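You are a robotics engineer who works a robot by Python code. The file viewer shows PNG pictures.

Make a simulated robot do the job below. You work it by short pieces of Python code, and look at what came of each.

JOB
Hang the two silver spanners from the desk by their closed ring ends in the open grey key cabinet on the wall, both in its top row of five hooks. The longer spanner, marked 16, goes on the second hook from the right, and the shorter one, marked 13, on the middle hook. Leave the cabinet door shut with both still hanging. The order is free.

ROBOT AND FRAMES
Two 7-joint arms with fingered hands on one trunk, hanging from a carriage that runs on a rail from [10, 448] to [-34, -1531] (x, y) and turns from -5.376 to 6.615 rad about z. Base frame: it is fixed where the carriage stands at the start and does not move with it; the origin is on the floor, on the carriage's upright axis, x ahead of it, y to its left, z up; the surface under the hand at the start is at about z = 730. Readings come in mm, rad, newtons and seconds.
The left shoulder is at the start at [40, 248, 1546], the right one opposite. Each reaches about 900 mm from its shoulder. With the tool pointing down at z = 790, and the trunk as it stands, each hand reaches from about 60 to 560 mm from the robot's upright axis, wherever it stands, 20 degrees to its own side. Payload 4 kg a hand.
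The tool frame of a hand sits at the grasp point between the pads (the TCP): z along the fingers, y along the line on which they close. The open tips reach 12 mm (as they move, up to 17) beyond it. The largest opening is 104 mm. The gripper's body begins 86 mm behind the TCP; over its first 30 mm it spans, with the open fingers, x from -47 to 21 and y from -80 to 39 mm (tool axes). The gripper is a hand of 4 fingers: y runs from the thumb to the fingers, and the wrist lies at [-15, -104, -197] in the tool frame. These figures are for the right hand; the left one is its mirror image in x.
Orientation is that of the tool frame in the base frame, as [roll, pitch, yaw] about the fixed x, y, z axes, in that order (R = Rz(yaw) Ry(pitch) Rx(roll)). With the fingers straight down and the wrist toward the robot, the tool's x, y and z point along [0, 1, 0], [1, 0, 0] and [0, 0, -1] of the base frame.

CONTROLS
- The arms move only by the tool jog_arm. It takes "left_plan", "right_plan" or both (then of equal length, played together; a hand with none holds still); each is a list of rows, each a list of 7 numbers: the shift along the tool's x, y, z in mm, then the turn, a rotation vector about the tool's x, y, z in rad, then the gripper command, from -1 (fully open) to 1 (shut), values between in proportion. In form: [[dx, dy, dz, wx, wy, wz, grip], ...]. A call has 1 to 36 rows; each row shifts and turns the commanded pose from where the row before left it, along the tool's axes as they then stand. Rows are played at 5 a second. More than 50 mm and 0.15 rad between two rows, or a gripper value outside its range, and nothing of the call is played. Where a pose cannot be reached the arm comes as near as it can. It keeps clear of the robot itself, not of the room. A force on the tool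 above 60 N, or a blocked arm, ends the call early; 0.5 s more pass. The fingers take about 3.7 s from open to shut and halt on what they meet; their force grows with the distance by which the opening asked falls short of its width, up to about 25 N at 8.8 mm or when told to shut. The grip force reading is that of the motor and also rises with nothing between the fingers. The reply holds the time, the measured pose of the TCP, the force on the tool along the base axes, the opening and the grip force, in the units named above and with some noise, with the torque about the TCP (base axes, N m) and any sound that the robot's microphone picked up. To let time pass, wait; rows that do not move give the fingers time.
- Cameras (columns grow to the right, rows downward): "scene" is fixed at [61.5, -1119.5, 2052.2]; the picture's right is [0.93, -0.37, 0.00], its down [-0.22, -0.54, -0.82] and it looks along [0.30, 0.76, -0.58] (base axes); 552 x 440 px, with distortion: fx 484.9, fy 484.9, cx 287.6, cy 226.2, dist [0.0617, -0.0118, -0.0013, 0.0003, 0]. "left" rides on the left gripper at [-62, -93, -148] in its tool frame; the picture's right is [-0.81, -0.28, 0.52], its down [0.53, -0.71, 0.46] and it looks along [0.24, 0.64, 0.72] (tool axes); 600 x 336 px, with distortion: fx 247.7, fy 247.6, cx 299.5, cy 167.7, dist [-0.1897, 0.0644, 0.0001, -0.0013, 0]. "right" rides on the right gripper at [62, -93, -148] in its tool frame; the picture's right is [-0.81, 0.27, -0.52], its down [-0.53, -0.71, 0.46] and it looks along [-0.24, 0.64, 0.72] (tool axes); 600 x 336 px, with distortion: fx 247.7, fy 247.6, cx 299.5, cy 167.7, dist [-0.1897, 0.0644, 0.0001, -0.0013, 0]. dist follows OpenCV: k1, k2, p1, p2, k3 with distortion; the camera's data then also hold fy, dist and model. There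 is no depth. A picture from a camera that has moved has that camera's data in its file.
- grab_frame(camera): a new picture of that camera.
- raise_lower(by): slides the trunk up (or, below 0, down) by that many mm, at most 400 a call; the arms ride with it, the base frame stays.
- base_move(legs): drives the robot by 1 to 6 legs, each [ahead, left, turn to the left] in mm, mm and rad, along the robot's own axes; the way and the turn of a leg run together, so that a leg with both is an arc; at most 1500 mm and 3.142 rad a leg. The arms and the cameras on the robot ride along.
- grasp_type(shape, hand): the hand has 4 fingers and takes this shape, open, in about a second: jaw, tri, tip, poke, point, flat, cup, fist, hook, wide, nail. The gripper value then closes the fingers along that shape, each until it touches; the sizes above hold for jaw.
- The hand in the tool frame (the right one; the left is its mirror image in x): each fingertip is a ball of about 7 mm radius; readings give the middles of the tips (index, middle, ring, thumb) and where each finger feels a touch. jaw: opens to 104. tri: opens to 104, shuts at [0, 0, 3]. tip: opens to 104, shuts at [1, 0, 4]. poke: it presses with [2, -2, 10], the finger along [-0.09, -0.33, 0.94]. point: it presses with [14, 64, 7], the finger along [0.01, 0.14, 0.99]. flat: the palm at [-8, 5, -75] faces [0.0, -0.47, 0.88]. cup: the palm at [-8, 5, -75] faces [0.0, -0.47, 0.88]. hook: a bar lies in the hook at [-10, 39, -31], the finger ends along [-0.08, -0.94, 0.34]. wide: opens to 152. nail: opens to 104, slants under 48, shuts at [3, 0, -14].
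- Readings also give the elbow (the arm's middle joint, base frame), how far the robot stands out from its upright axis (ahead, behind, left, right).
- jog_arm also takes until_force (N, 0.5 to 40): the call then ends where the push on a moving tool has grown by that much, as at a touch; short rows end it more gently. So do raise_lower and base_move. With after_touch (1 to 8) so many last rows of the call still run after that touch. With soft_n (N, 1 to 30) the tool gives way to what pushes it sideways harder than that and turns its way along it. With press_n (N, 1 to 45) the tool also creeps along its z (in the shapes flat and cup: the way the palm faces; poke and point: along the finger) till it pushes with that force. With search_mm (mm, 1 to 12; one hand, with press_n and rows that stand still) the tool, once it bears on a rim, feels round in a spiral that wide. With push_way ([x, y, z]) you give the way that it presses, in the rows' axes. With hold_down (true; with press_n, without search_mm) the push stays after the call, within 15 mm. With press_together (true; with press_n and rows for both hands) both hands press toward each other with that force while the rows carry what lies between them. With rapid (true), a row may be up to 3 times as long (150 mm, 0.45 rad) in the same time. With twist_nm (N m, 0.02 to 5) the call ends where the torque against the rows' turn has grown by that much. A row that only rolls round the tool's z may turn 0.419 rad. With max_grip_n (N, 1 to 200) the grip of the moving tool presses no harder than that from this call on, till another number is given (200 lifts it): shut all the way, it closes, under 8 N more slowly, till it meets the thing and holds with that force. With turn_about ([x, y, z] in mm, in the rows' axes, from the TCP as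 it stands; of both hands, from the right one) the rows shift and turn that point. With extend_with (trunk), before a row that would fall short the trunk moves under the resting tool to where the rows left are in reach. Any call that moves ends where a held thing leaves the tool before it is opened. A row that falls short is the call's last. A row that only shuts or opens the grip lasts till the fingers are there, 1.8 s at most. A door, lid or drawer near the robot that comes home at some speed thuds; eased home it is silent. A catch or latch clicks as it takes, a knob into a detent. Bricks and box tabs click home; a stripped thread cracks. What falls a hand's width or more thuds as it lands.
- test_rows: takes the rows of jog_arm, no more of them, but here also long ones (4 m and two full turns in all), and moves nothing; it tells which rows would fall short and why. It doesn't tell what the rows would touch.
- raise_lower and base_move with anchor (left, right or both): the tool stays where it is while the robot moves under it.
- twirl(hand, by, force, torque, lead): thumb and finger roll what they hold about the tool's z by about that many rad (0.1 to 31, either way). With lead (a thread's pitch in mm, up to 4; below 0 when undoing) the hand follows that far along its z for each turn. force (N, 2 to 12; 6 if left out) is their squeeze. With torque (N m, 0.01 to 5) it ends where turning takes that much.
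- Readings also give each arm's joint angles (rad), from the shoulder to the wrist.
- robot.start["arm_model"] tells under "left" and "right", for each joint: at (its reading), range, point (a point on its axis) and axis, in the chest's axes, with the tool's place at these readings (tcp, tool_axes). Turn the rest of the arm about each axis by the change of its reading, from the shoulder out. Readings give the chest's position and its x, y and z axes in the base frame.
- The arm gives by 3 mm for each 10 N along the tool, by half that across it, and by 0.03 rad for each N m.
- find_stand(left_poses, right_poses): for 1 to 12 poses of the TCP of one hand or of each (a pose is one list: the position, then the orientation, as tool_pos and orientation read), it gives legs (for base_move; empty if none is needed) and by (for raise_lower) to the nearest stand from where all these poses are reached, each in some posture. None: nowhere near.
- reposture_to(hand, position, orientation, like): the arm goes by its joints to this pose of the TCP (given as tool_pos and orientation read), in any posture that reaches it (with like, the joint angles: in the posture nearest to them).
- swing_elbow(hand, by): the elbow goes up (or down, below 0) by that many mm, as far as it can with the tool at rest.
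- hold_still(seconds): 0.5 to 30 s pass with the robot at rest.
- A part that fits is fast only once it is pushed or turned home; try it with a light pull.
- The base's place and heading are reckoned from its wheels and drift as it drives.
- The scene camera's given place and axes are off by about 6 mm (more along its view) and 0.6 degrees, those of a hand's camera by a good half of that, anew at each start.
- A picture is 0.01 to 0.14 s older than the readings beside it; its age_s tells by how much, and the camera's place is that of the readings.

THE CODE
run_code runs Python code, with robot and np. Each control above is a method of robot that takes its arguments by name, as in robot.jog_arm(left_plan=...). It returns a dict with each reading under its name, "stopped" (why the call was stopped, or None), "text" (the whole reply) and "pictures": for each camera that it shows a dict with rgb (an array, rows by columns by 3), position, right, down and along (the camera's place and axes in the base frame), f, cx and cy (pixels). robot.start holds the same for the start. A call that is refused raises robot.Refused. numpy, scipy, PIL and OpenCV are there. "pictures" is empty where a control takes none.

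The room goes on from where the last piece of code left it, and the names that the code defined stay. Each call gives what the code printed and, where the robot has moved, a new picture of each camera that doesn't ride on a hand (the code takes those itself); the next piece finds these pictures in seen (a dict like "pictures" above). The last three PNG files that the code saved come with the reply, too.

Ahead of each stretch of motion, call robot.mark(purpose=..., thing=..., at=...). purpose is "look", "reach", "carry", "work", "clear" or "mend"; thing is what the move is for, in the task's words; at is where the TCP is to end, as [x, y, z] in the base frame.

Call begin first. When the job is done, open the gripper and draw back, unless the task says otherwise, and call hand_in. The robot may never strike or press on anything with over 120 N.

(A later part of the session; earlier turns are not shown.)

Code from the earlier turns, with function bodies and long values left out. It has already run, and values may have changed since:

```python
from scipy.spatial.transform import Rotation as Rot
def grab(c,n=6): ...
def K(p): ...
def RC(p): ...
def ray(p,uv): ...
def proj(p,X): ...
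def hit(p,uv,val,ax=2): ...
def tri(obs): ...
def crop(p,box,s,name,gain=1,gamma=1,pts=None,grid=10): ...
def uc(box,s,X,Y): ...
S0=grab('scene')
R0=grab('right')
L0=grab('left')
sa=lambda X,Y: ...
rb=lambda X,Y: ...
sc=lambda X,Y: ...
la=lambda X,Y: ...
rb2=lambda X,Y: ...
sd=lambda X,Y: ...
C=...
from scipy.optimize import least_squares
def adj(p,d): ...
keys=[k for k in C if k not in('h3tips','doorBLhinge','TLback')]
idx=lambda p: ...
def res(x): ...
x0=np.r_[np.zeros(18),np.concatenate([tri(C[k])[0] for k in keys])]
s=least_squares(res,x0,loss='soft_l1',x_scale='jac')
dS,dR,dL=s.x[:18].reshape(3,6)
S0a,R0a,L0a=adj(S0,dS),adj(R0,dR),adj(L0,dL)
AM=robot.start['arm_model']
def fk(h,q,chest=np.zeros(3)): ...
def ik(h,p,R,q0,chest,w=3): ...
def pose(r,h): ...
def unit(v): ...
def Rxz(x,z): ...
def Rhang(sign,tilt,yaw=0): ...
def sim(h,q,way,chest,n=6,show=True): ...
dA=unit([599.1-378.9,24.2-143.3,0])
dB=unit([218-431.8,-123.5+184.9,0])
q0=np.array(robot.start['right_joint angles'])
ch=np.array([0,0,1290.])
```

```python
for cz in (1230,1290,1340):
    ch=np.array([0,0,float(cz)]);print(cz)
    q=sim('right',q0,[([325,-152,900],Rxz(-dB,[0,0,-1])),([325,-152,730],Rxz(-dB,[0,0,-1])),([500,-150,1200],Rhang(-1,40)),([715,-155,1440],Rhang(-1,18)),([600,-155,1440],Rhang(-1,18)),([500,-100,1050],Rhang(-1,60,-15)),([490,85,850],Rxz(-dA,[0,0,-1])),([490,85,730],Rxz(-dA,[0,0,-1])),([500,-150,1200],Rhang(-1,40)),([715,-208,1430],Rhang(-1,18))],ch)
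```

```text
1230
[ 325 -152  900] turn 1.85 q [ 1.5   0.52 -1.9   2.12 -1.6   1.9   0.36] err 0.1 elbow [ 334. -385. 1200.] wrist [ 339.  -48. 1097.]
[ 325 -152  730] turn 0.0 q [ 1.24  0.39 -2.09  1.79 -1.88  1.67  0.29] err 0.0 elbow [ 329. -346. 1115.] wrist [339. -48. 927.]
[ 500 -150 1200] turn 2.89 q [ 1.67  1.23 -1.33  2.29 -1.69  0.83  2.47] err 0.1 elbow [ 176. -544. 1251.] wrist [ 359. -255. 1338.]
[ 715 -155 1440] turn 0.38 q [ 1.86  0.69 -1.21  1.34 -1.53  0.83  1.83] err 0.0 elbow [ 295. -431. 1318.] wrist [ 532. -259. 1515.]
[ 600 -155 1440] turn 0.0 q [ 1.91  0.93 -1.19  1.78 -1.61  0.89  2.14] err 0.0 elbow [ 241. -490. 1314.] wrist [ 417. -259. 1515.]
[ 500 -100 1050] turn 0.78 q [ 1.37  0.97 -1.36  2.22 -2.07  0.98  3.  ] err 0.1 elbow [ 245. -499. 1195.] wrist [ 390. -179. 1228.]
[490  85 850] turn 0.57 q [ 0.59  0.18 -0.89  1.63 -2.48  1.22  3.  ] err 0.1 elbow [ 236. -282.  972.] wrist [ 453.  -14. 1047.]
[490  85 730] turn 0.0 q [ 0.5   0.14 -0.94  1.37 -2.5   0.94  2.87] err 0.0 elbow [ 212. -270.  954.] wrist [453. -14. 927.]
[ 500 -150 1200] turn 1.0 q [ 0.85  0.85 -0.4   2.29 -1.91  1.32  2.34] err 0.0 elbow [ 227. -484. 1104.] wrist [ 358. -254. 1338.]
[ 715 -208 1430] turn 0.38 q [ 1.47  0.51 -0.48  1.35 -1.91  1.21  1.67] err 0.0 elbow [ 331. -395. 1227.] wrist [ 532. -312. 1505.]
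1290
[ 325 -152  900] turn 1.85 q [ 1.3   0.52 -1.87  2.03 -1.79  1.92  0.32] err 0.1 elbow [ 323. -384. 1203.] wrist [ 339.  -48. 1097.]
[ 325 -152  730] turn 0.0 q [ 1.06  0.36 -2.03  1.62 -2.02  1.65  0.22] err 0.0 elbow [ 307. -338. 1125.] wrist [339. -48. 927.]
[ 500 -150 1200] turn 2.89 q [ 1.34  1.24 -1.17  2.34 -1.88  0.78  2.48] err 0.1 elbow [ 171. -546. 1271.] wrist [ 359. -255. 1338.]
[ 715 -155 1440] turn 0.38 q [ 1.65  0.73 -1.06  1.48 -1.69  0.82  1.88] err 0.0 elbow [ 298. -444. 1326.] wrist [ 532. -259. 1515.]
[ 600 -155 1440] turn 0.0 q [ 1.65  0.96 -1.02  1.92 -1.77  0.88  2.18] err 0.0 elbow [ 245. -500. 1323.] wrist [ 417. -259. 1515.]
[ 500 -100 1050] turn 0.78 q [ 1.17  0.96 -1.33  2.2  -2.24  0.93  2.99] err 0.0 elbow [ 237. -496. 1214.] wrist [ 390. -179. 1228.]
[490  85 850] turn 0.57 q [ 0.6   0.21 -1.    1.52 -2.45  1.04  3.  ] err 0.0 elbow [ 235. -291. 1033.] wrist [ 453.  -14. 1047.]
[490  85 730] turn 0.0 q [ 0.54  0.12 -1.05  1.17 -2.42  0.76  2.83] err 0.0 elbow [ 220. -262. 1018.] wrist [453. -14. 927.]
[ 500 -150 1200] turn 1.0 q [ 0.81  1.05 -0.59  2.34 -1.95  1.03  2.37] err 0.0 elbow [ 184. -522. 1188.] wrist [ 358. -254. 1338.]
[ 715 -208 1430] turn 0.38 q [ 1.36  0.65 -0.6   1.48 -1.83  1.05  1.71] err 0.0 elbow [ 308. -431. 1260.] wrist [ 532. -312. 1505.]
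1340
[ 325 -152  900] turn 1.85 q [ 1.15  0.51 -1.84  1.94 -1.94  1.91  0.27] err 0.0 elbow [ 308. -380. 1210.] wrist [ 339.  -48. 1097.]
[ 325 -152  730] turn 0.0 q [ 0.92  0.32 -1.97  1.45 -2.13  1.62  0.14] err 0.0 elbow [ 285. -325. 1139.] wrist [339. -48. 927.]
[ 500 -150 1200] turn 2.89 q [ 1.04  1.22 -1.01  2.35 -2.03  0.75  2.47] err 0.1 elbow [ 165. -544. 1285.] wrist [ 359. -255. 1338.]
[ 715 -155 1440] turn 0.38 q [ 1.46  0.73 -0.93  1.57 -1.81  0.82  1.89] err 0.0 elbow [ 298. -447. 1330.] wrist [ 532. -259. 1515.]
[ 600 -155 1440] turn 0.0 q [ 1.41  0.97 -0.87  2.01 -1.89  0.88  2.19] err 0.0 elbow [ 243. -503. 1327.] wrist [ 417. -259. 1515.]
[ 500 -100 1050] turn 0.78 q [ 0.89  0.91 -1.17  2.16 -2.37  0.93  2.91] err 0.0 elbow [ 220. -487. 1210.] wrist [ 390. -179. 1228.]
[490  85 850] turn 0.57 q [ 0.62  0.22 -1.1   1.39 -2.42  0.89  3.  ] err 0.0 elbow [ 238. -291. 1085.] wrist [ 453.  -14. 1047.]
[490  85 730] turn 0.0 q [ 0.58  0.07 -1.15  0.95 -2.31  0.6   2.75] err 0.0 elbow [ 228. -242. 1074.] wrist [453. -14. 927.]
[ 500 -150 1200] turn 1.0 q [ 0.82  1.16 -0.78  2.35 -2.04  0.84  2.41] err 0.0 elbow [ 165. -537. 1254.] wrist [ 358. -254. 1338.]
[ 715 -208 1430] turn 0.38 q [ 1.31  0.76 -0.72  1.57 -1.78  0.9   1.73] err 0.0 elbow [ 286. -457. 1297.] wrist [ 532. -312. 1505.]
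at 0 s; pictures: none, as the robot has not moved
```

```python
from scipy.interpolate import PchipInterpolator,CubicSpline
from scipy.spatial.transform import Slerp,RotationSpline
last=robot.start;G={'left':-1.,'right':-1.}
def plan(h,way,g=None,n=None,step=42,ang=.13,start=None,ease=True,ret=False):
    p0,R0_=start if start is not None else pose(last,h)
    ps=[p0]+[np.array(w[0],float) for w in way];Rs=[R0_]
    for w in way: Rs.append(Rs[-1] if w[1] is None else w[1])
    c=[max(np.linalg.norm(ps[i+1]-ps[i])/step,Rot.from_matrix(Rs[i].T@Rs[i+1]).magnitude()/ang,1e-3) for i in range(len(way))]
    t=np.r_[0,np.cumsum(c)];fp=PchipInterpolator(t,ps);fr=Slerp(t,Rot.from_matrix(Rs))
    tt=np.linspace(0,t[-1],400);pp=fp(tt);rr=fr(tt)
    s=np.r_[0,np.cumsum(np.maximum(np.linalg.norm(np.diff(pp,axis=0),axis=1)/step,(rr[:-1].inv()*rr[1:]).magnitude()/ang)+1e-9)]
    N=n or int(np.ceil(s[-1]+(1 if ease and s[-1]>3 else 0)))
    w=np.ones(N)
    if ease and N>4:w[0]=w[-1]=.5
    ts=np.clip(np.interp(np.cumsum(w)/w.sum()*s[-1],s,tt),0,t[-1])
    rows=[];p,R=p0,R0_;out=[];g=G[h] if g is None else g
    for x in ts:
        p1=fp(x);R1=fr(x).as_matrix()
        rows.append([float(v) for v in np.r_[R.T@(p1-p),Rot.from_matrix(R.T@R1).as_rotvec(),g]]);p,R=p1,R1;out.append((p,R))
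    return (rows,out) if ret else rows
def show(r,hs=('right',)):
    global last;last=r
    print('t',r['clock'],'stopped',r['stopped'],'chest',r.get('chest position'))
    for h in hs: print({k[len(h)+1:]:v for k,v in r.items() if k.startswith(h+'_')})
    ex={k:v for k,v in r.items() if k not in robot.start and not k.startswith(('left_','right_'))}
    if ex:print(ex)
    return r
def go(h,way,g=None,n=None,step=42,ang=.13,**kw):
    rows=plan(h,way,g,n,step,ang);G[h]=rows[-1][6]
    return show(robot.jog_arm(**{h+'_plan':rows},**kw),(h,))
def camat(h,p,R):
    P0={'left':L0,'right':R0}[h];p0,R0_=pose(robot.start,h);q=dict(P0)
    q['position']=p+R@R0_.T@(P0['position']-p0)
    for k in['right','down','along']:q[k]=R@R0_.T@P0[k]
    return q
Rdown=lambda yaw:Rot.from_euler('z',yaw,degrees=True).as_matrix()@Rxz([0,1,0],[0,0,-1])
pL=np.array([555,165,1610.]);RL=Rdown(-22)
c=camat('left',pL,RL);print(c['position'],proj(c,[[741,-155,1553],[741,-208,1553],[700,-208,1560],[715,-208,1430]]))
rr=plan('right',[([325,-152,1090],Rxz(-dB,[0,0,-1]))],g=.5);ll=plan('left',[(pL,RL)],n=len(rr))
print(len(rr),robot.test_rows(right_plan=rr,left_plan=ll)['text'])
```

```text
[ 444.29489878  143.79326771 1757.30510877] [[382.4614658   -1.03113399]
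 [401.04156645 -21.06345937]
 [422.90235453 -27.69672305]
 [427.59557553  40.73368725]]
16 every row is in reach
left fingertips at the last pose, as now bent (base frame): [[605.0, 138.0, 1607.0], [612.0, 153.0, 1606.0], [620.0, 169.0, 1610.0], [499.0, 187.0, 1608.0]]
right fingertips at the last pose, as now bent (base frame): [[315.0, -210.0, 1087.0], [299.0, -206.0, 1086.0], [282.0, -201.0, 1090.0], [342.0, -96.0, 1088.0]]
at 0 s; pictures: scene
```

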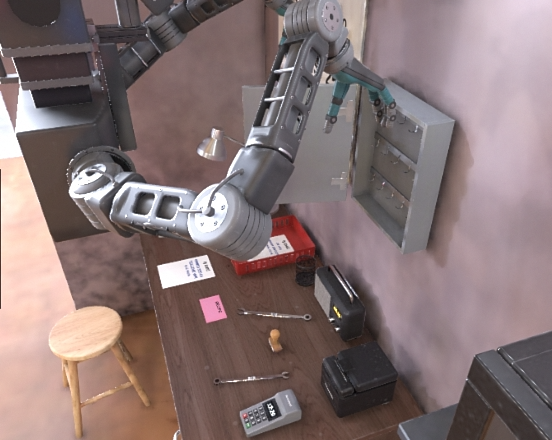

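```python
pL=np.array([595,145,1650.]);RL=Rdown(-25)@Rot.from_euler('x',-25,degrees=True).as_matrix()
c=camat('left',pL,RL);print(RL[:,2],c['position'],proj(c,[[741,-155,1553],[741,-208,1553],[700,-208,1560],[715,-208,1430]]))
assert RL[0,2]>0
robot.mark(purpose='reach',thing='shorter spanner, marked 13',at=[325,-152,830])
show(robot.grasp_type(shape='nail',hand='right'))
rr=plan('right',[([325,-152,1085],Rxz(-dB,[0,0,-1]))],g=.5);ll=plan('left',[(pL,RL)],n=len(rr));G['right']=.5
show(robot.jog_arm(right_plan=rr,left_plan=ll),('right','left'))
R1=grab('right');L1=grab('left');T1=pose(last,'right')
crop(R1,(0,0,600,336),2,'a.png',gain=1.3,grid=50);crop(L1,(0,0,600,336),2,'b.png',gain=1.3,grid=50)
```

```text
[ 0.38302222 -0.1786062  -0.90630779] [ 434.95694884  152.17605603 1743.48190197] [[426.47074065  93.50908791]
 [442.36429227  76.77860929]
 [461.4324388   70.47801929]
 [475.29651768 130.70990508]]
t 0.9 stopped None chest [-0.7, 0.4, 1545.8]
{'tool_pos': [515.9, -336.1, 1655.8], 'orientation': [-3.141, 0.0, 1.57], 'contact_force': [-0.8, 0.7, 0.9], 'ft_torque': [-0.03, 0.01, -0.01], 'width': 103.0, 'grasp_force': 0.1, 'shape': 'nail', 'fingertips': [[1.6, 57.6, 3.4], [-8.4, -3.1, -42.5], [-24.7, -6.9, -50.4], [0.1, -58.6, 1.5]], 'joint angles': [1.892, 1.059, -1.1, 1.698, -1.707, 1.773, -2.553], 'elbow': [210.2, -516.9, 1616.2]}
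t 4.6 stopped None chest [0.5, -0.5, 1547.8]
{'tool_pos': [325.6, -150.5, 1083.9], 'orientation': [3.139, -0.001, -0.281], 'contact_force': [0.2, -0.1, -0.1], 'ft_torque': [-0.01, 0.04, -0.05], 'width': 25.3, 'grasp_force': 0.0, 'shape': 'nail', 'fingertips': [[1.6, 20.5, -13.9], [-8.9, -4.9, -47.2], [-24.9, -7.2, -55.2], [3.1, -20.1, -15.7]], 'joint angles': [1.339, 0.398, -2.105, 1.878, -1.792, 1.684, 0.321], 'elbow': [336.5, -347.3, 1460.0]}
{'tool_pos': [594.2, 146.3, 1649.3], 'orientation': [2.706, 0.001, 1.136], 'contact_force': [0.4, 0.5, -0.2], 'ft_torque': [0.04, -0.04, -0.01], 'width': 103.5, 'grasp_force': 0.0, 'shape': 'jaw', 'fingertips': [[-6.2, 57.7, 2.7], [11.7, 58.7, 4.2], [28.3, 60.2, -0.3], [0.5, -59.3, 2.4]], 'joint angles': [1.883, 0.908, -1.295, 1.819, -1.805, 1.089, -2.546], 'elbow': [247.5, 488.9, 1621.0]}
{"left joints allow a turn about the tool's z of": [0.175, -5.934], "right joints allow a turn about the tool's z of": [3.142, -1.571]}
at 5 s; pictures: scene, a.png, b.png
```

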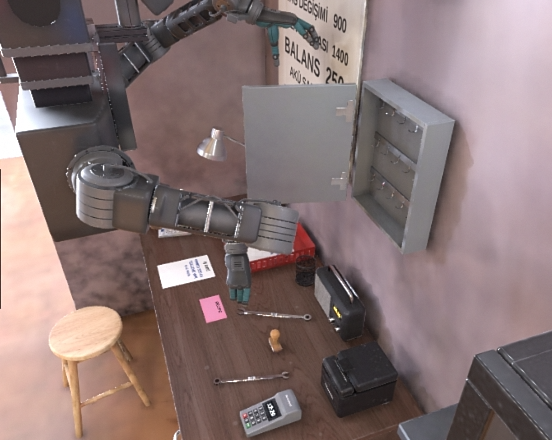

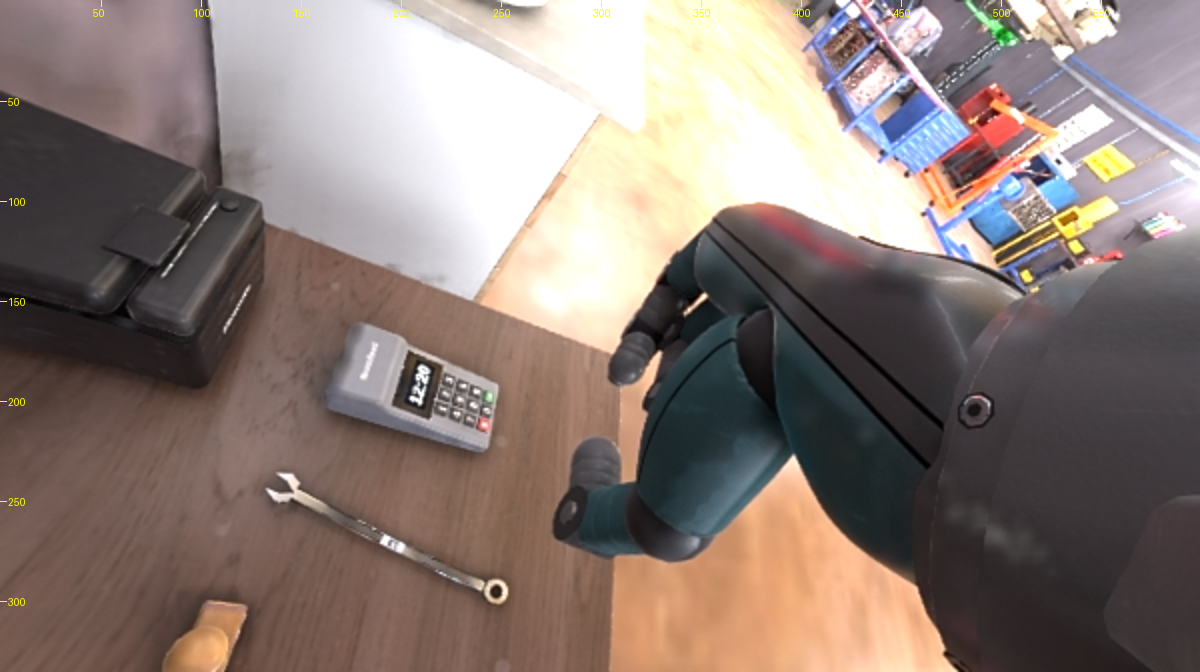

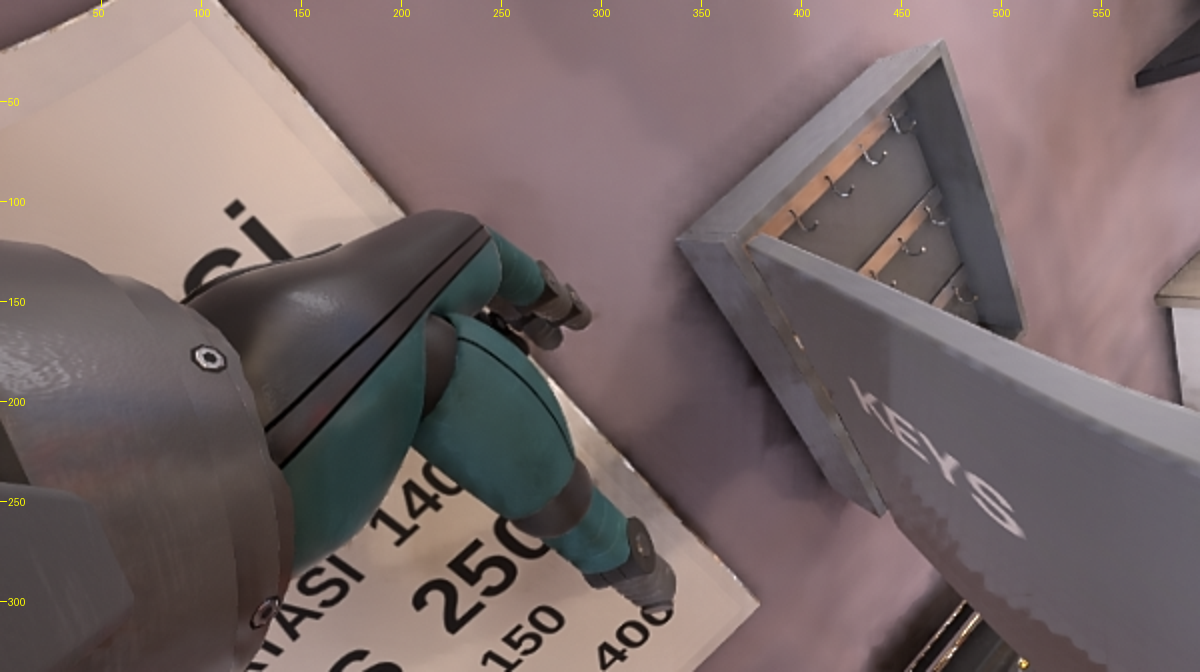

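```python
S1=grab('scene')
show(robot.raise_lower(by=-255,anchor='left'),('right','left'))
R2=grab('right');L2=grab('left');T2=pose(last,'right')
crop(R2,(0,0,600,336),2,'a.png',gain=1.1,grid=50);crop(R1,(120,220,270,320),7,'b.png');crop(S1,(345,70,470,200),8,'c.png')
```

```text
t 9.1 stopped None chest [-0.5, 0.0, 1291.5]
{'tool_pos': [325.1, -151.4, 828.9], 'orientation': [3.141, 0.001, -0.28], 'contact_force': [-0.8, -1.0, -0.2], 'ft_torque': [-0.01, 0.01, 0.04], 'width': 25.3, 'grasp_force': 0.1, 'shape': 'nail', 'fingertips': [[1.6, 20.5, -13.9], [-8.9, -4.9, -47.2], [-24.9, -7.2, -55.2], [3.1, -20.1, -15.7]], 'joint angles': [1.349, 0.394, -2.114, 1.881, -1.785, 1.674, 0.321], 'elbow': [339.3, -349.9, 1209.0]}
{'tool_pos': [593.7, 144.5, 1649.3], 'orientation': [2.706, 0.003, 1.137], 'contact_force': [0.0, 0.5, -0.8], 'ft_torque': [0.02, 0.0, 0.02], 'width': 103.5, 'grasp_force': 0.0, 'shape': 'jaw', 'fingertips': [[-6.2, 57.7, 2.7], [11.7, 58.7, 4.2], [28.3, 60.2, -0.3], [0.5, -59.3, 2.4]], 'joint angles': [2.292, 0.424, -1.192, 0.913, -1.599, 1.424, -2.948], 'elbow': [261.6, 355.4, 1504.0]}
at 9 s; pictures: scene, a.png, b.png, c.png
```

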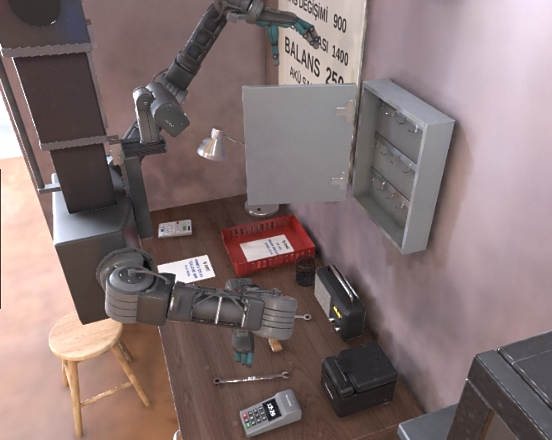

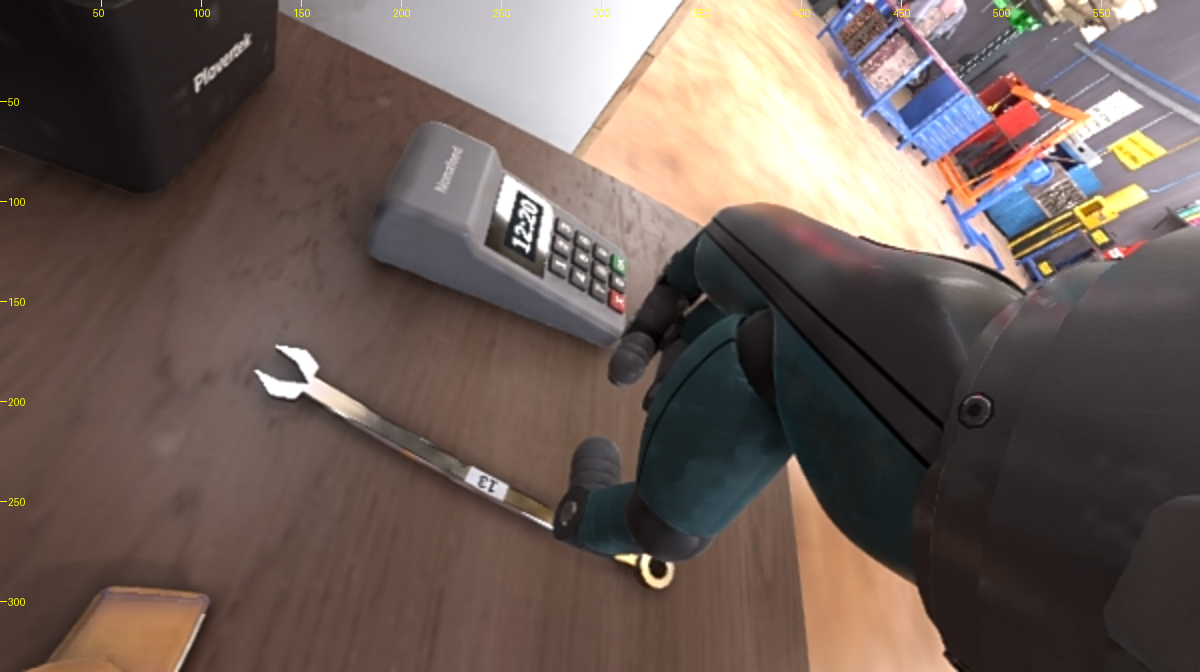

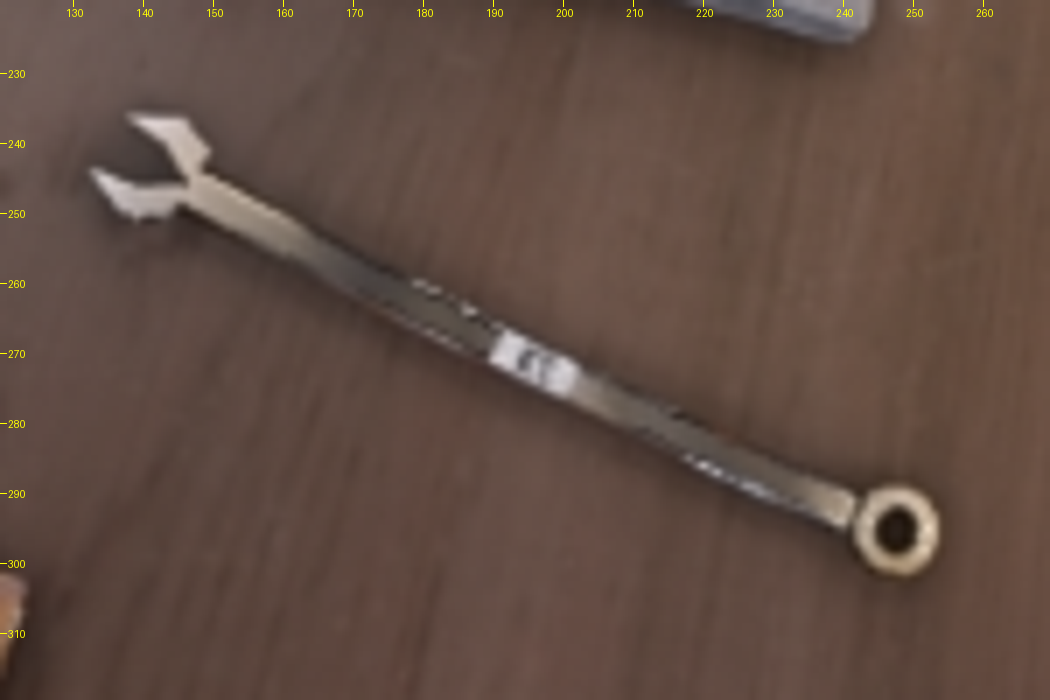

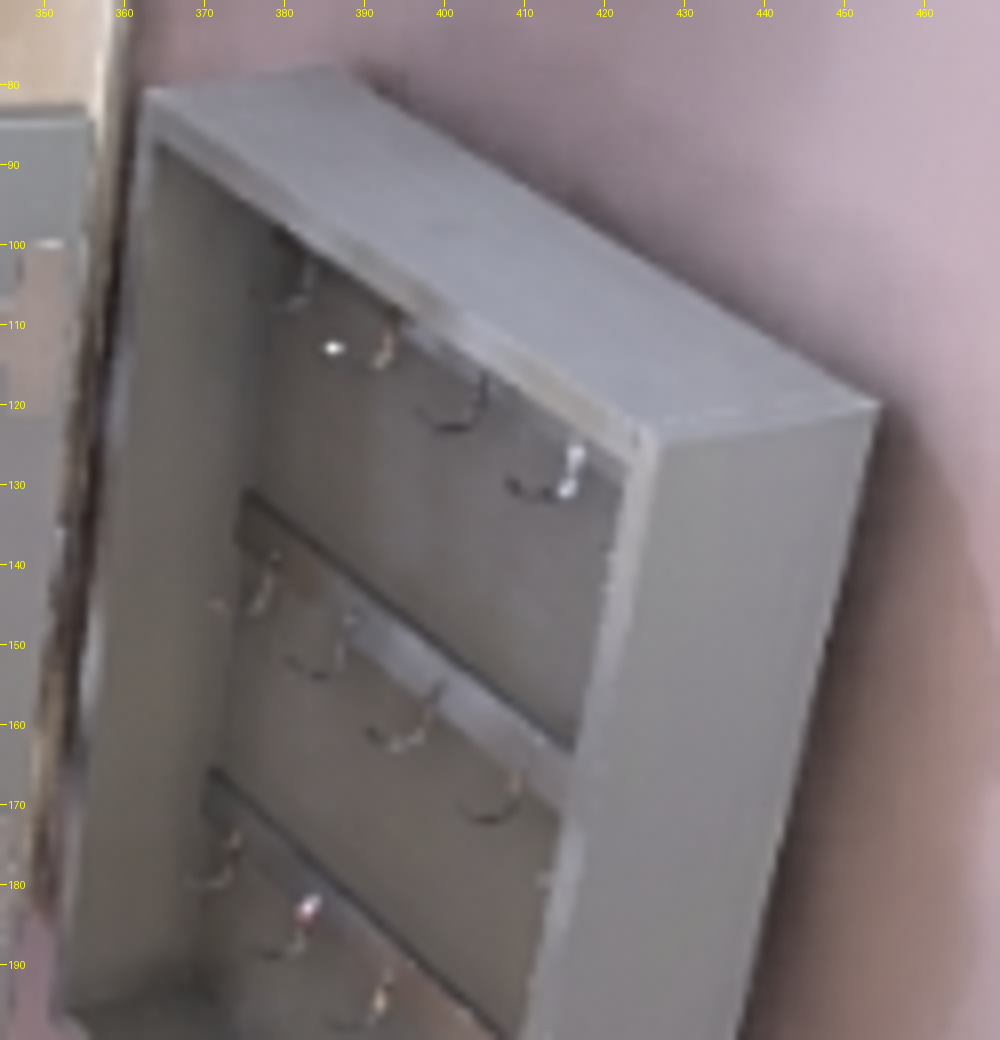

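```python
crop(R2,(120,160,270,260),8,'a.png');crop(R2,(260,155,360,305),7,'b.png',gamma=.7,pts=proj(R2,[T2[0]+T2[1]@np.array(f) for f in np.array(last['right_fingertips'])[[0,3]]]));crop(L2,(335,10,520,180),6,'c.png',gain=1.6)
```

```text
at 9 s; pictures: a.png, b.png, c.png
```

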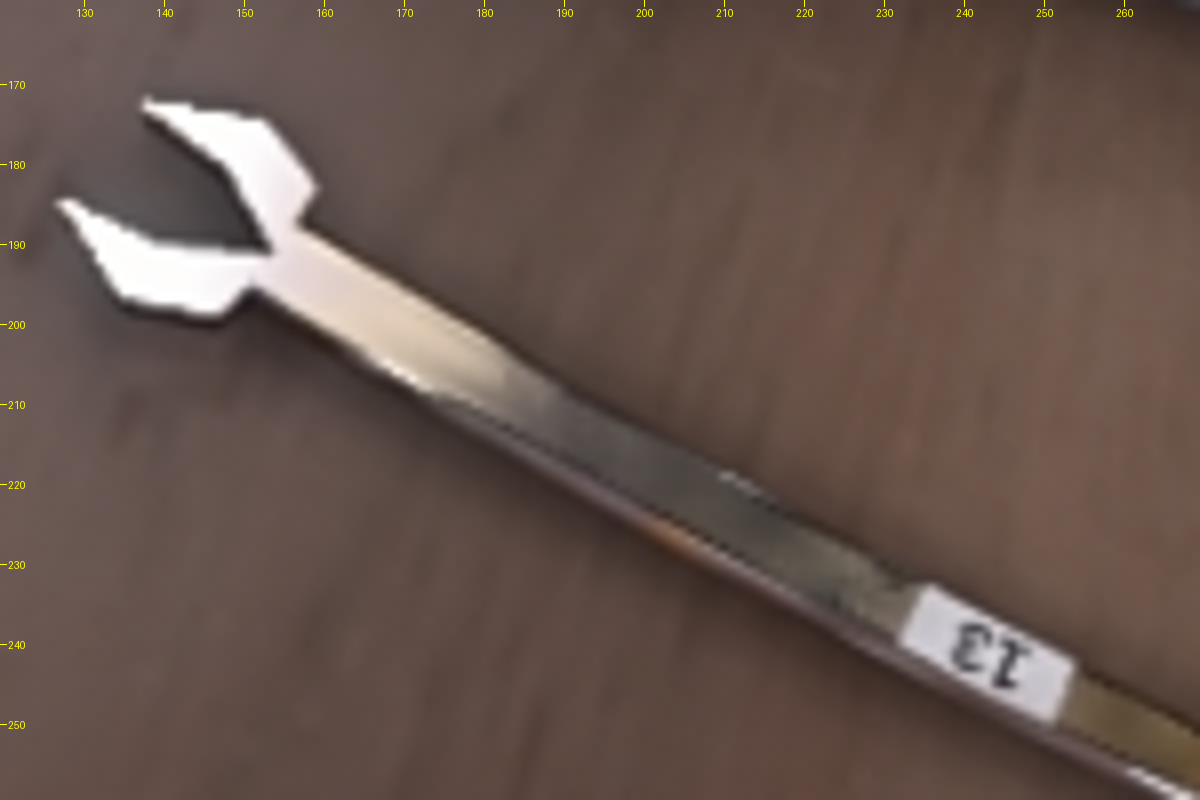

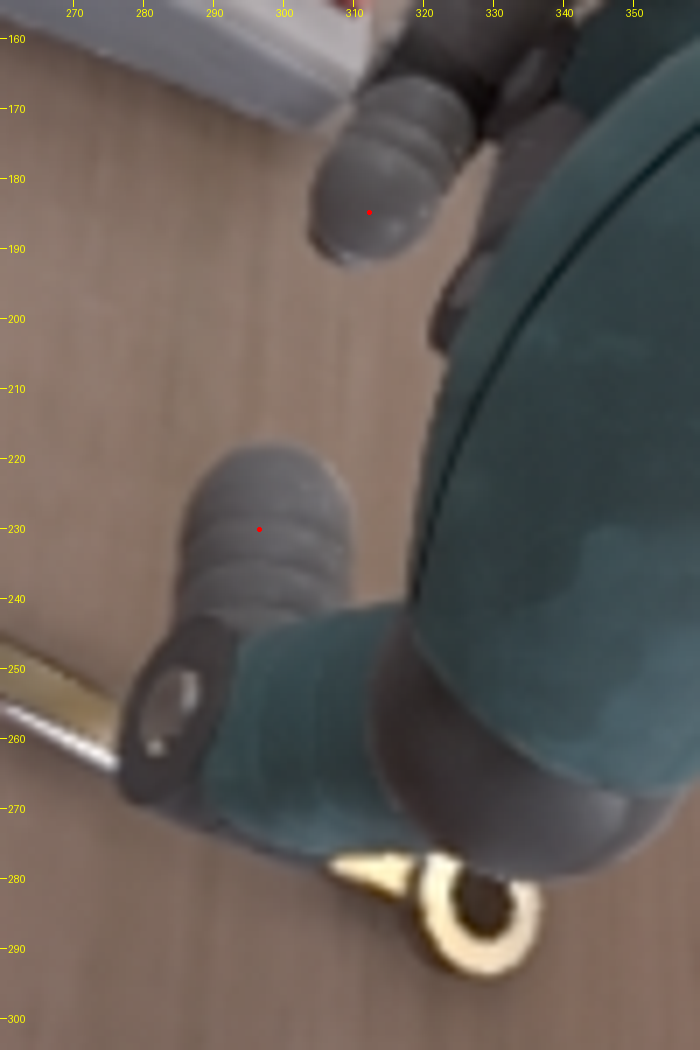

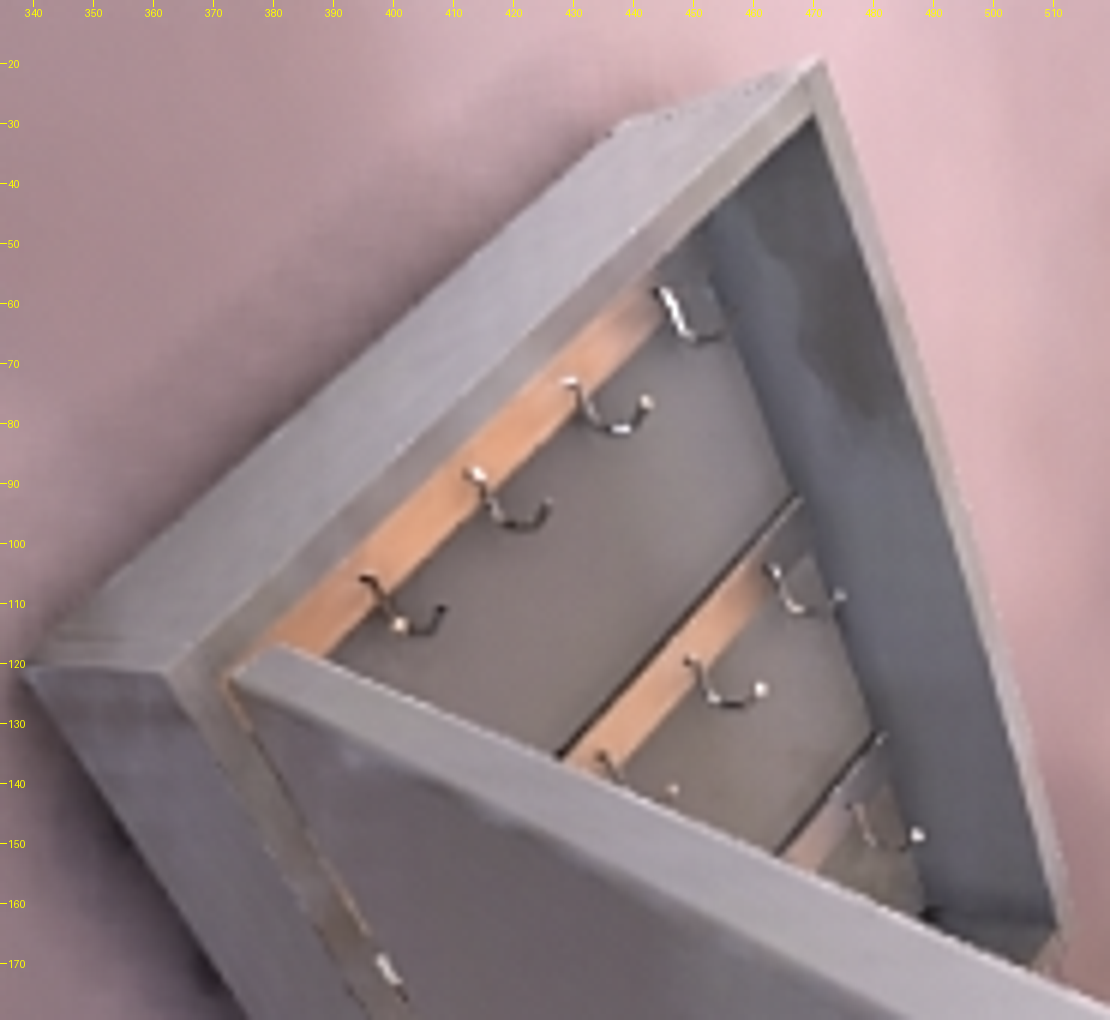

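```python
r1=lambda X,Y:(R1,uc((120,220),7,X,Y)); r2=lambda X,Y:(R2,uc((120,160),8,X,Y)); r2b=lambda X,Y:(R2,uc((260,155),7,X,Y)); l2=lambda X,Y:(L2,uc((335,10),6,X,Y)); s1=lambda X,Y:(S0,uc((345,70),8,X,Y))
C2={'ringB':[r1(897,529),r2b(481,908),sc(153,817)],'labB':[r1(535,362),r2(986,653),sc(465,793),rb2(682,967)],'jawV':[r1(190,182),r2(273,253)],'jt1':[r1(126,116),r2(140,101)],'jt2':[r1(89,168),r2(55,201)]}
for k,v in C2.items(): print(k,tri(v[:2]),tri(v),hit(*v[0],736).round(1),hit(*v[1],736).round(1))
print([hit(*r2(*u),736).round(1) for u in [(927,583),(1076,659),(1054,724),(897,637),(890,665),(300,225),(252,287)]])
print([hit(*r2b(*u),737).round(1) for u in [(420,900),(541,912),(451,903),(514,910),(486,976),(485,941)]])
print([hit(*r1(*u),737).round(1) for u in [(854,529),(940,529),(874,529),(920,529)]])
C.update(C2)
C['h2tip']+= [l2(442,608),s1(333,348)];C['h3tip']+=[l2(548,503),s1(420,411)];C['h4tip']=[rb(690,367),l2(646,402),s1(510,484)]
C['m3tip']+=[l2(674,789)];C['m4tip']+=[l2(761,689)];C['m5tip']=[rb(712,654),l2(840,596)];C['b5tip']+=[l2(918,834)]
C['TRfront']+=[l2(822,57)];C['TLfront']=[s1(145,92),l2(165,675),la(212,267)];C['BRfront_in']+=[l2(1056,925)];C['TRin']=[l2(815,115),s1(626,465)]
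def bundle(C,skip=('h3tips','doorBLhinge','TLback','jawB')):
    keys=[k for k in C if k not in skip]
    def which(p): return 0 if p['f']>400 else 2 if any(p is l for l in LEFTS) else 1
    pics=[]
    for k in keys:
        for p,_ in C[k]:
            if not any(p is q for q in pics):pics.append(p)
    ix=lambda p:[p is q for q in pics].index(True);n0=18+6*len(pics)
    def cams_(x):return [adj(p,x[6*which(p):6*which(p)+6]+x[18+6*i:24+6*i]) for i,p in enumerate(pics)]
    def res(x):
        cams=cams_(x);r=[]
        for j,k in enumerate(keys):
            for p,uv in C[k]: r+=list((proj(cams[ix(p)],x[n0+3*j:n0+3+3*j])[0]-uv)/0.5)
        r+=list(x[:6]/np.array([4,4,6,.007,.007,.007]))+list(x[6:18]/np.array([2.2,2.2,3,.004,.004,.004]*2))+list(x[18:n0]/np.array([.3,.3,.3,.0007,.0007,.0007]*len(pics)))
        r+=list((proj(adj(R2,x[6:12]),T2[0]+T2[1]@np.array([3.1,-20.1,-15.7]))[0]-r2b(268,528)[1])/1.)
        return np.array(r)
    s=least_squares(res,np.r_[np.zeros(n0),np.concatenate([tri(C[k])[0] for k in keys])],loss='soft_l1',x_scale='jac',max_nfev=25)
    print(s.cost,s.x[:18].reshape(3,6).round(4));X={k:s.x[n0+3*j:n0+3+3*j] for j,k in enumerate(keys)}
    for k in X:print(k,X[k].round(1))
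    return s.x[:18].reshape(3,6),X
np.set_printoptions(suppress=True,linewidth=160)
LEFTS=[L0,L1,L2];(dS,dR,dL),X=bundle(C)
```

```text
ringB (array([ 231.7, -119.6,  743. ]), [0.9, 0.9]) (array([ 226.8, -117.6,  741.5]), [5.3, 3.3, 8.5]) [ 229.3 -121.   736. ] [ 226.2 -119.9  736. ]
labB (array([ 336.8, -148.7,  744. ]), [0.3, 0.3]) (array([ 331.4, -147.8,  742.7]), [5.4, 4.7, 5.8, 4.7]) [ 335.7 -150.   736. ] [ 334.1 -150.8  736. ]
jawV (array([ 430.8, -176.8,  737.3]), [0.7, 0.7]) (array([ 430.8, -176.8,  737.3]), [0.7, 0.7]) [ 431.5 -176.9  736. ] [ 430.2 -177.4  736. ]
jt1 (array([ 450.4, -188.2,  742.4]), [0.4, 0.4]) (array([ 450.4, -188.2,  742.4]), [0.4, 0.4]) [ 451.4 -189.4  736. ] [ 451.1 -191.3  736. ]
jt2 (array([ 454.9, -174.1,  740.1]), [0.4, 0.4]) (array([ 454.9, -174.1,  740.1]), [0.4, 0.4]) [ 455.7 -174.7  736. ] [ 455.3 -175.9  736. ]
[array([ 343.2, -158.1,  736. ]), array([ 321.9, -152.6,  736. ]), array([ 323.8, -143.6,  736. ]), array([ 345.9, -150.3,  736. ]), array([ 346.2, -146.7,  736. ]), array([ 428.4, -181.9,  736. ]), array([ 431.1, -172.6,  736. ])]
[array([ 239.2, -120. ,  737. ]), array([ 214.3, -120.1,  737. ]), array([ 233.1, -120. ,  737. ]), array([ 220.1, -120. ,  737. ]), array([ 226., -109.,  737.]), array([ 226.2, -114.5,  737. ])]
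[array([ 242.1, -119.5,  737. ]), array([ 216.9, -122.4,  737. ]), array([ 236.4, -120.2,  737. ]), array([ 222.9, -121.7,  737. ])]
18.56505139471472 [[ 0.2771  2.2325 11.8637 -0.0046  0.0016 -0.0087]
 [-0.9676  0.6332  1.8376  0.0005  0.0068  0.0009]
 [ 1.6516 -0.4312 -1.9219  0.0015  0.0034 -0.0012]]
ringA [604.2  24.  742.8]
TRback [ 782.3 -308.6 1610. ]
TRfront [ 713.2 -306.1 1610.3]
BRfront [ 714.4 -304.5 1249.9]
BLfront_in [ 720.7  -20.7 1260.4]
BLback_in [ 771.1  -24.5 1264.2]
BRfront_in [ 714.2 -295.1 1263.3]
h2tip [ 740.1 -106.  1555.6]
h3tip [ 739.3 -158.3 1555.5]
h4tip [ 738.4 -211.  1555.2]
m3tip [ 739.  -158.7 1445.7]
m4tip [ 738.  -211.3 1446. ]
m3root [ 763.1 -159.1 1456.4]
m4root [ 761.6 -211.3 1456.5]
m5root [ 759.7 -263.1 1457.6]
b5tip [ 735.6 -262.8 1337.5]
b4tip [ 737.9 -211.7 1336.4]
ringB [ 226.7 -120.4  737.5]
labB [ 332.9 -151.2  736.4]
jawV [ 428.4 -178.5  734.7]
jt1 [ 448.1 -189.7  740.5]
jt2 [ 452.5 -175.5  738.6]
m5tip [ 739.4 -264.2 1446.3]
TLfront [ 719.6   -8.7 1609.6]
TRin [ 713.1 -294.4 1598.2]
at 9 s; pictures: none, as the robot has not moved
```

```python
ringB=np.array([226.5,-120.2,736]);uB=unit([429.5-226.5,-178+120.2,0]);RB=Rxz(uB,[0,0,-1])
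gp=ringB+101*uB;tp=gp-RB@np.array([2.4,.2,0]);tp[2]=731
robot.mark(purpose='reach',thing='shorter spanner, marked 13',at=tp.tolist())
go('right',[(tp+[0,0,30],RB),(tp,RB)],g=.57,step=22)
R3=grab('right');T3=pose(last,'right')
crop(R3,(150,100,430,310),4,'a.png',gamma=.8,pts=proj(R3,[T3[0]+T3[1]@np.array([x,0,T3[0][2]-736]) for x in range(-100,130,20)]))
```

```text
t 10.8 stopped None chest [-0.5, 0.1, 1291.5]
{'tool_pos': [320.8, -146.9, 729.9], 'orientation': [3.141, 0.001, -0.28], 'contact_force': [0.7, 0.2, 0.6], 'ft_torque': [0.02, 0.0, 0.03], 'width': 22.5, 'grasp_force': 0.2, 'shape': 'nail', 'fingertips': [[2.4, 19.5, -12.8], [-8.9, -4.9, -47.2], [-25.2, -7.2, -55.8], [1.6, -18.5, -15.3]], 'joint angles': [1.169, 0.283, -2.183, 1.611, -1.89, 1.543, 0.269], 'elbow': [325.9, -314.8, 1152.2]}
{"right joints allow a turn about the tool's z of": [2.967, -1.396]}
at 11 s; pictures: scene, a.png
```

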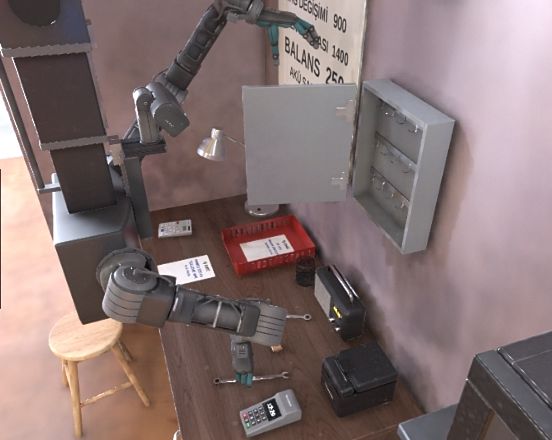

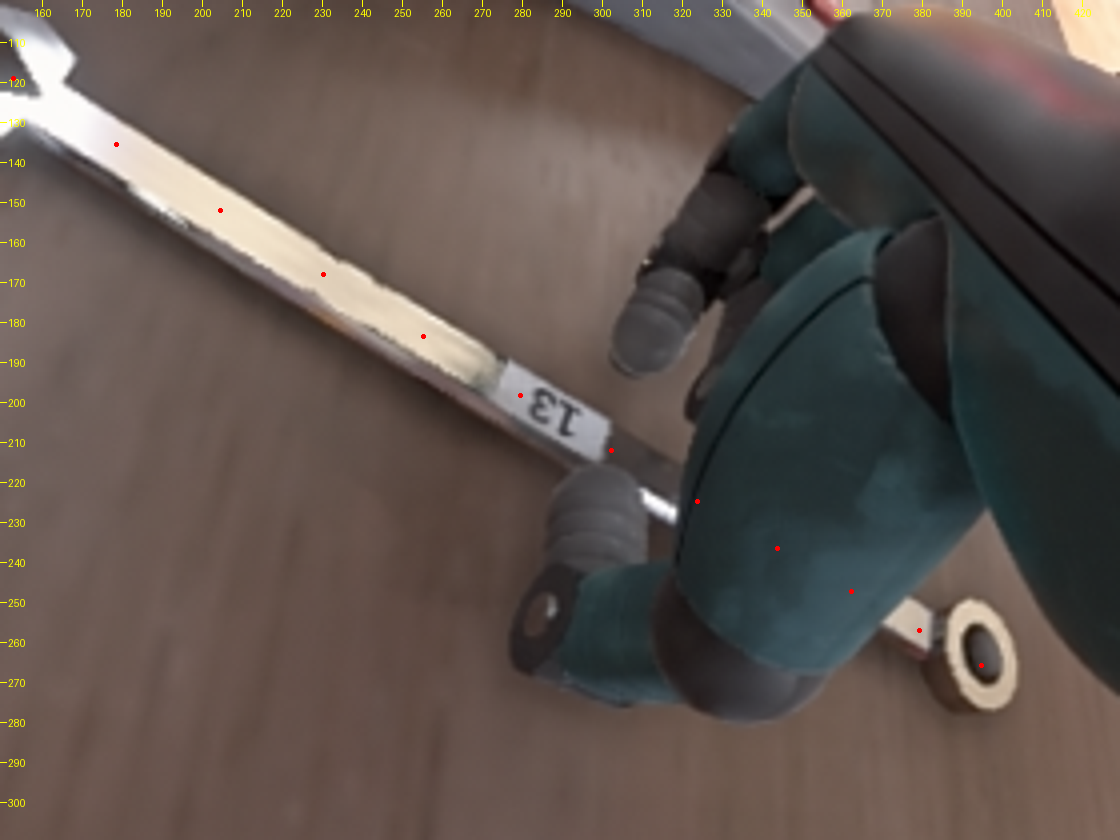

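```python
r=show(robot.jog_arm(right_plan=[[0,0.5,3,0,0,0,.57]]+[[0,0,0,0,0,0,.57]]*4,press_n=3))
print(r['text'][-600:])
```

```text
t 12.2 stopped None chest [-0.5, -0.1, 1291.5]
{'tool_pos': [321.5, -148.4, 723.2], 'orientation': [3.139, -0.001, -0.28], 'contact_force': [0.4, -0.7, 1.4], 'mean force': [-0.05, 0.06, 0.82], 'ft_torque': [0.01, 0.03, 0.0], 'width': 22.7, 'grasp_force': 0.0, 'shape': 'nail', 'fingertips': [[2.6, 19.2, -14.0], [-8.9, -4.9, -47.2], [-25.2, -7.2, -55.8], [1.6, -18.5, -15.3]], 'touch': [[6.1, 14.5, -6.8], None, None, None], 'joint angles': [1.157, 0.276, -2.189, 1.588, -1.897, 1.534, 0.264], 'elbow': [325.8, -314.8, 1149.8]}
{"right joints allow a turn about the tool's z of": [2.967, -1.396]}
: 22.7
right_grasp_force: 0.0
right_shape: nail
right_fingertips: [[2.6, 19.2, -14.0], [-8.9, -4.9, -47.2], [-25.2, -7.2, -55.8], [1.6, -18.5, -15.3]]
right_touch: [[6.1, 14.5, -6.8], -, -, -]
right_joint angles: [1.157, 0.276, -2.189, 1.588, -1.897, 1.534, 0.264]
right_elbow: [325.8, -314.8, 1149.8]
right joints allow a turn about the tool's z of: [2.967, -1.396]
trunk travel left (down, up): [-413.0, 350.0]
robot x, y, heading: [-0.6, 1.9, 0.001]
stands out: [665.0, 94.0, 434.0, 390.0]
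chest position: [-0.5, -0.1, 1291.5]
chest axes: [[1.0, 0.0, 0.0], [0.0, 1.0, -0.0001], [0.0, 0.0001, 1.0]]
at 12 s; pictures: scene
```

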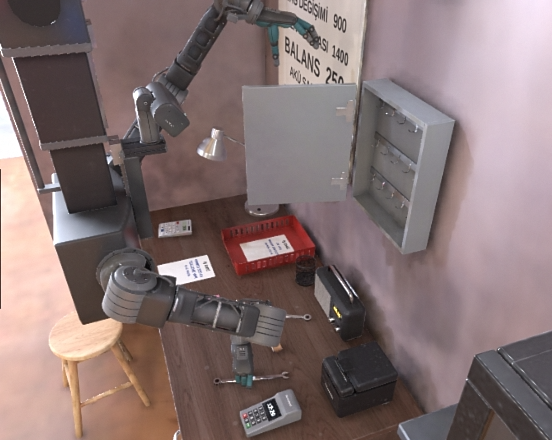

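```python
r=show(robot.jog_arm(right_plan=[[0,0,0,0,0,0,.57]]*3+[[0,0,0,0,0,0,1]]*3,press_n=3,max_grip_n=5));G['right']=1.
R4=grab('right');T4=pose(last,'right')
crop(R4,(150,100,430,310),4,'a.png',gamma=.8)
```

```text
t 15.0 stopped None chest [-0.3, -0.2, 1291.5]
{'tool_pos': [321.9, -146.7, 724.0], 'orientation': [3.141, -0.001, -0.28], 'contact_force': [0.5, -0.8, 2.9], 'mean force': [-0.2, -0.97, 3.32], 'ft_torque': [-0.03, 0.02, -0.01], 'width': 7.1, 'grasp_force': 5.3, 'shape': 'nail', 'fingertips': [[2.8, 8.4, -12.7], [-9.2, -3.7, -54.5], [-24.5, -6.7, -61.6], [2.8, -14.7, -15.4]], 'touch': [[3.1, 3.5, -9.2], None, None, [1.0, -10.2, -10.9]], 'joint angles': [1.157, 0.276, -2.187, 1.592, -1.897, 1.534, 0.265], 'elbow': [325.8, -314.8, 1149.8]}
{"right joints allow a turn about the tool's z of": [2.967, -1.396]}
at 15 s; pictures: scene, a.png
```

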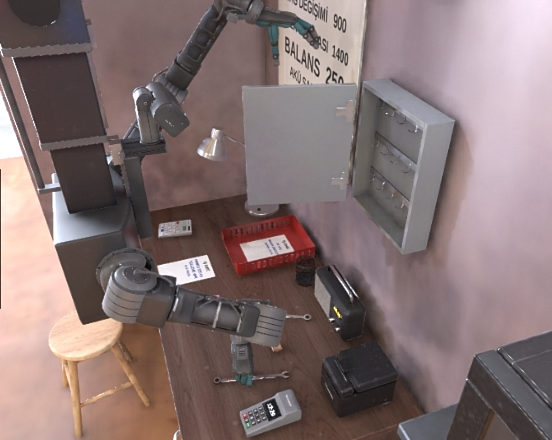

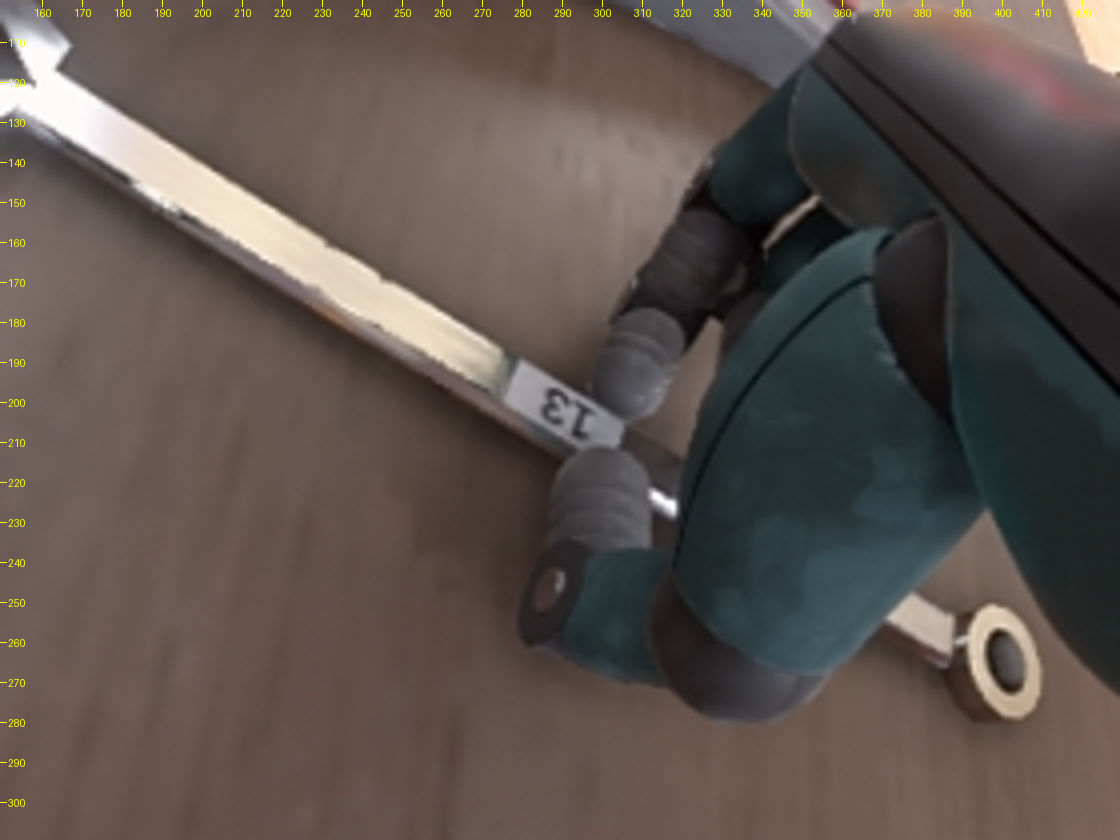

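```python
robot.mark(purpose='carry',thing='shorter spanner, marked 13',at=[322,-147,748])
r=show(robot.jog_arm(right_plan=[[0,0,-8,0,0,0,1]]*3))
R5=grab('right');T5=pose(last,'right')
crop(R5,(110,70,430,310),4,'a.png',gamma=.8)
```

```text
t 16.1 stopped None chest [-0.6, 0.0, 1291.5]
{'tool_pos': [320.8, -147.6, 747.4], 'orientation': [3.141, -0.001, -0.28], 'contact_force': [0.5, -0.3, -1.8], 'ft_torque': [-0.01, 0.04, 0.02], 'width': 6.6, 'grasp_force': 5.4, 'shape': 'nail', 'fingertips': [[4.0, 7.2, -13.5], [-9.8, -3.1, -57.4], [-25.7, -5.4, -63.2], [2.8, -14.7, -15.4]], 'touch': [[-1.6, 2.7, -7.5], None, None, [-1.8, -9.6, -6.8]], 'joint angles': [1.199, 0.304, -2.173, 1.663, -1.878, 1.566, 0.283], 'elbow': [329.5, -324.3, 1163.6]}
{"right joints allow a turn about the tool's z of": [2.967, -1.571]}
at 16 s; pictures: scene, a.png
```

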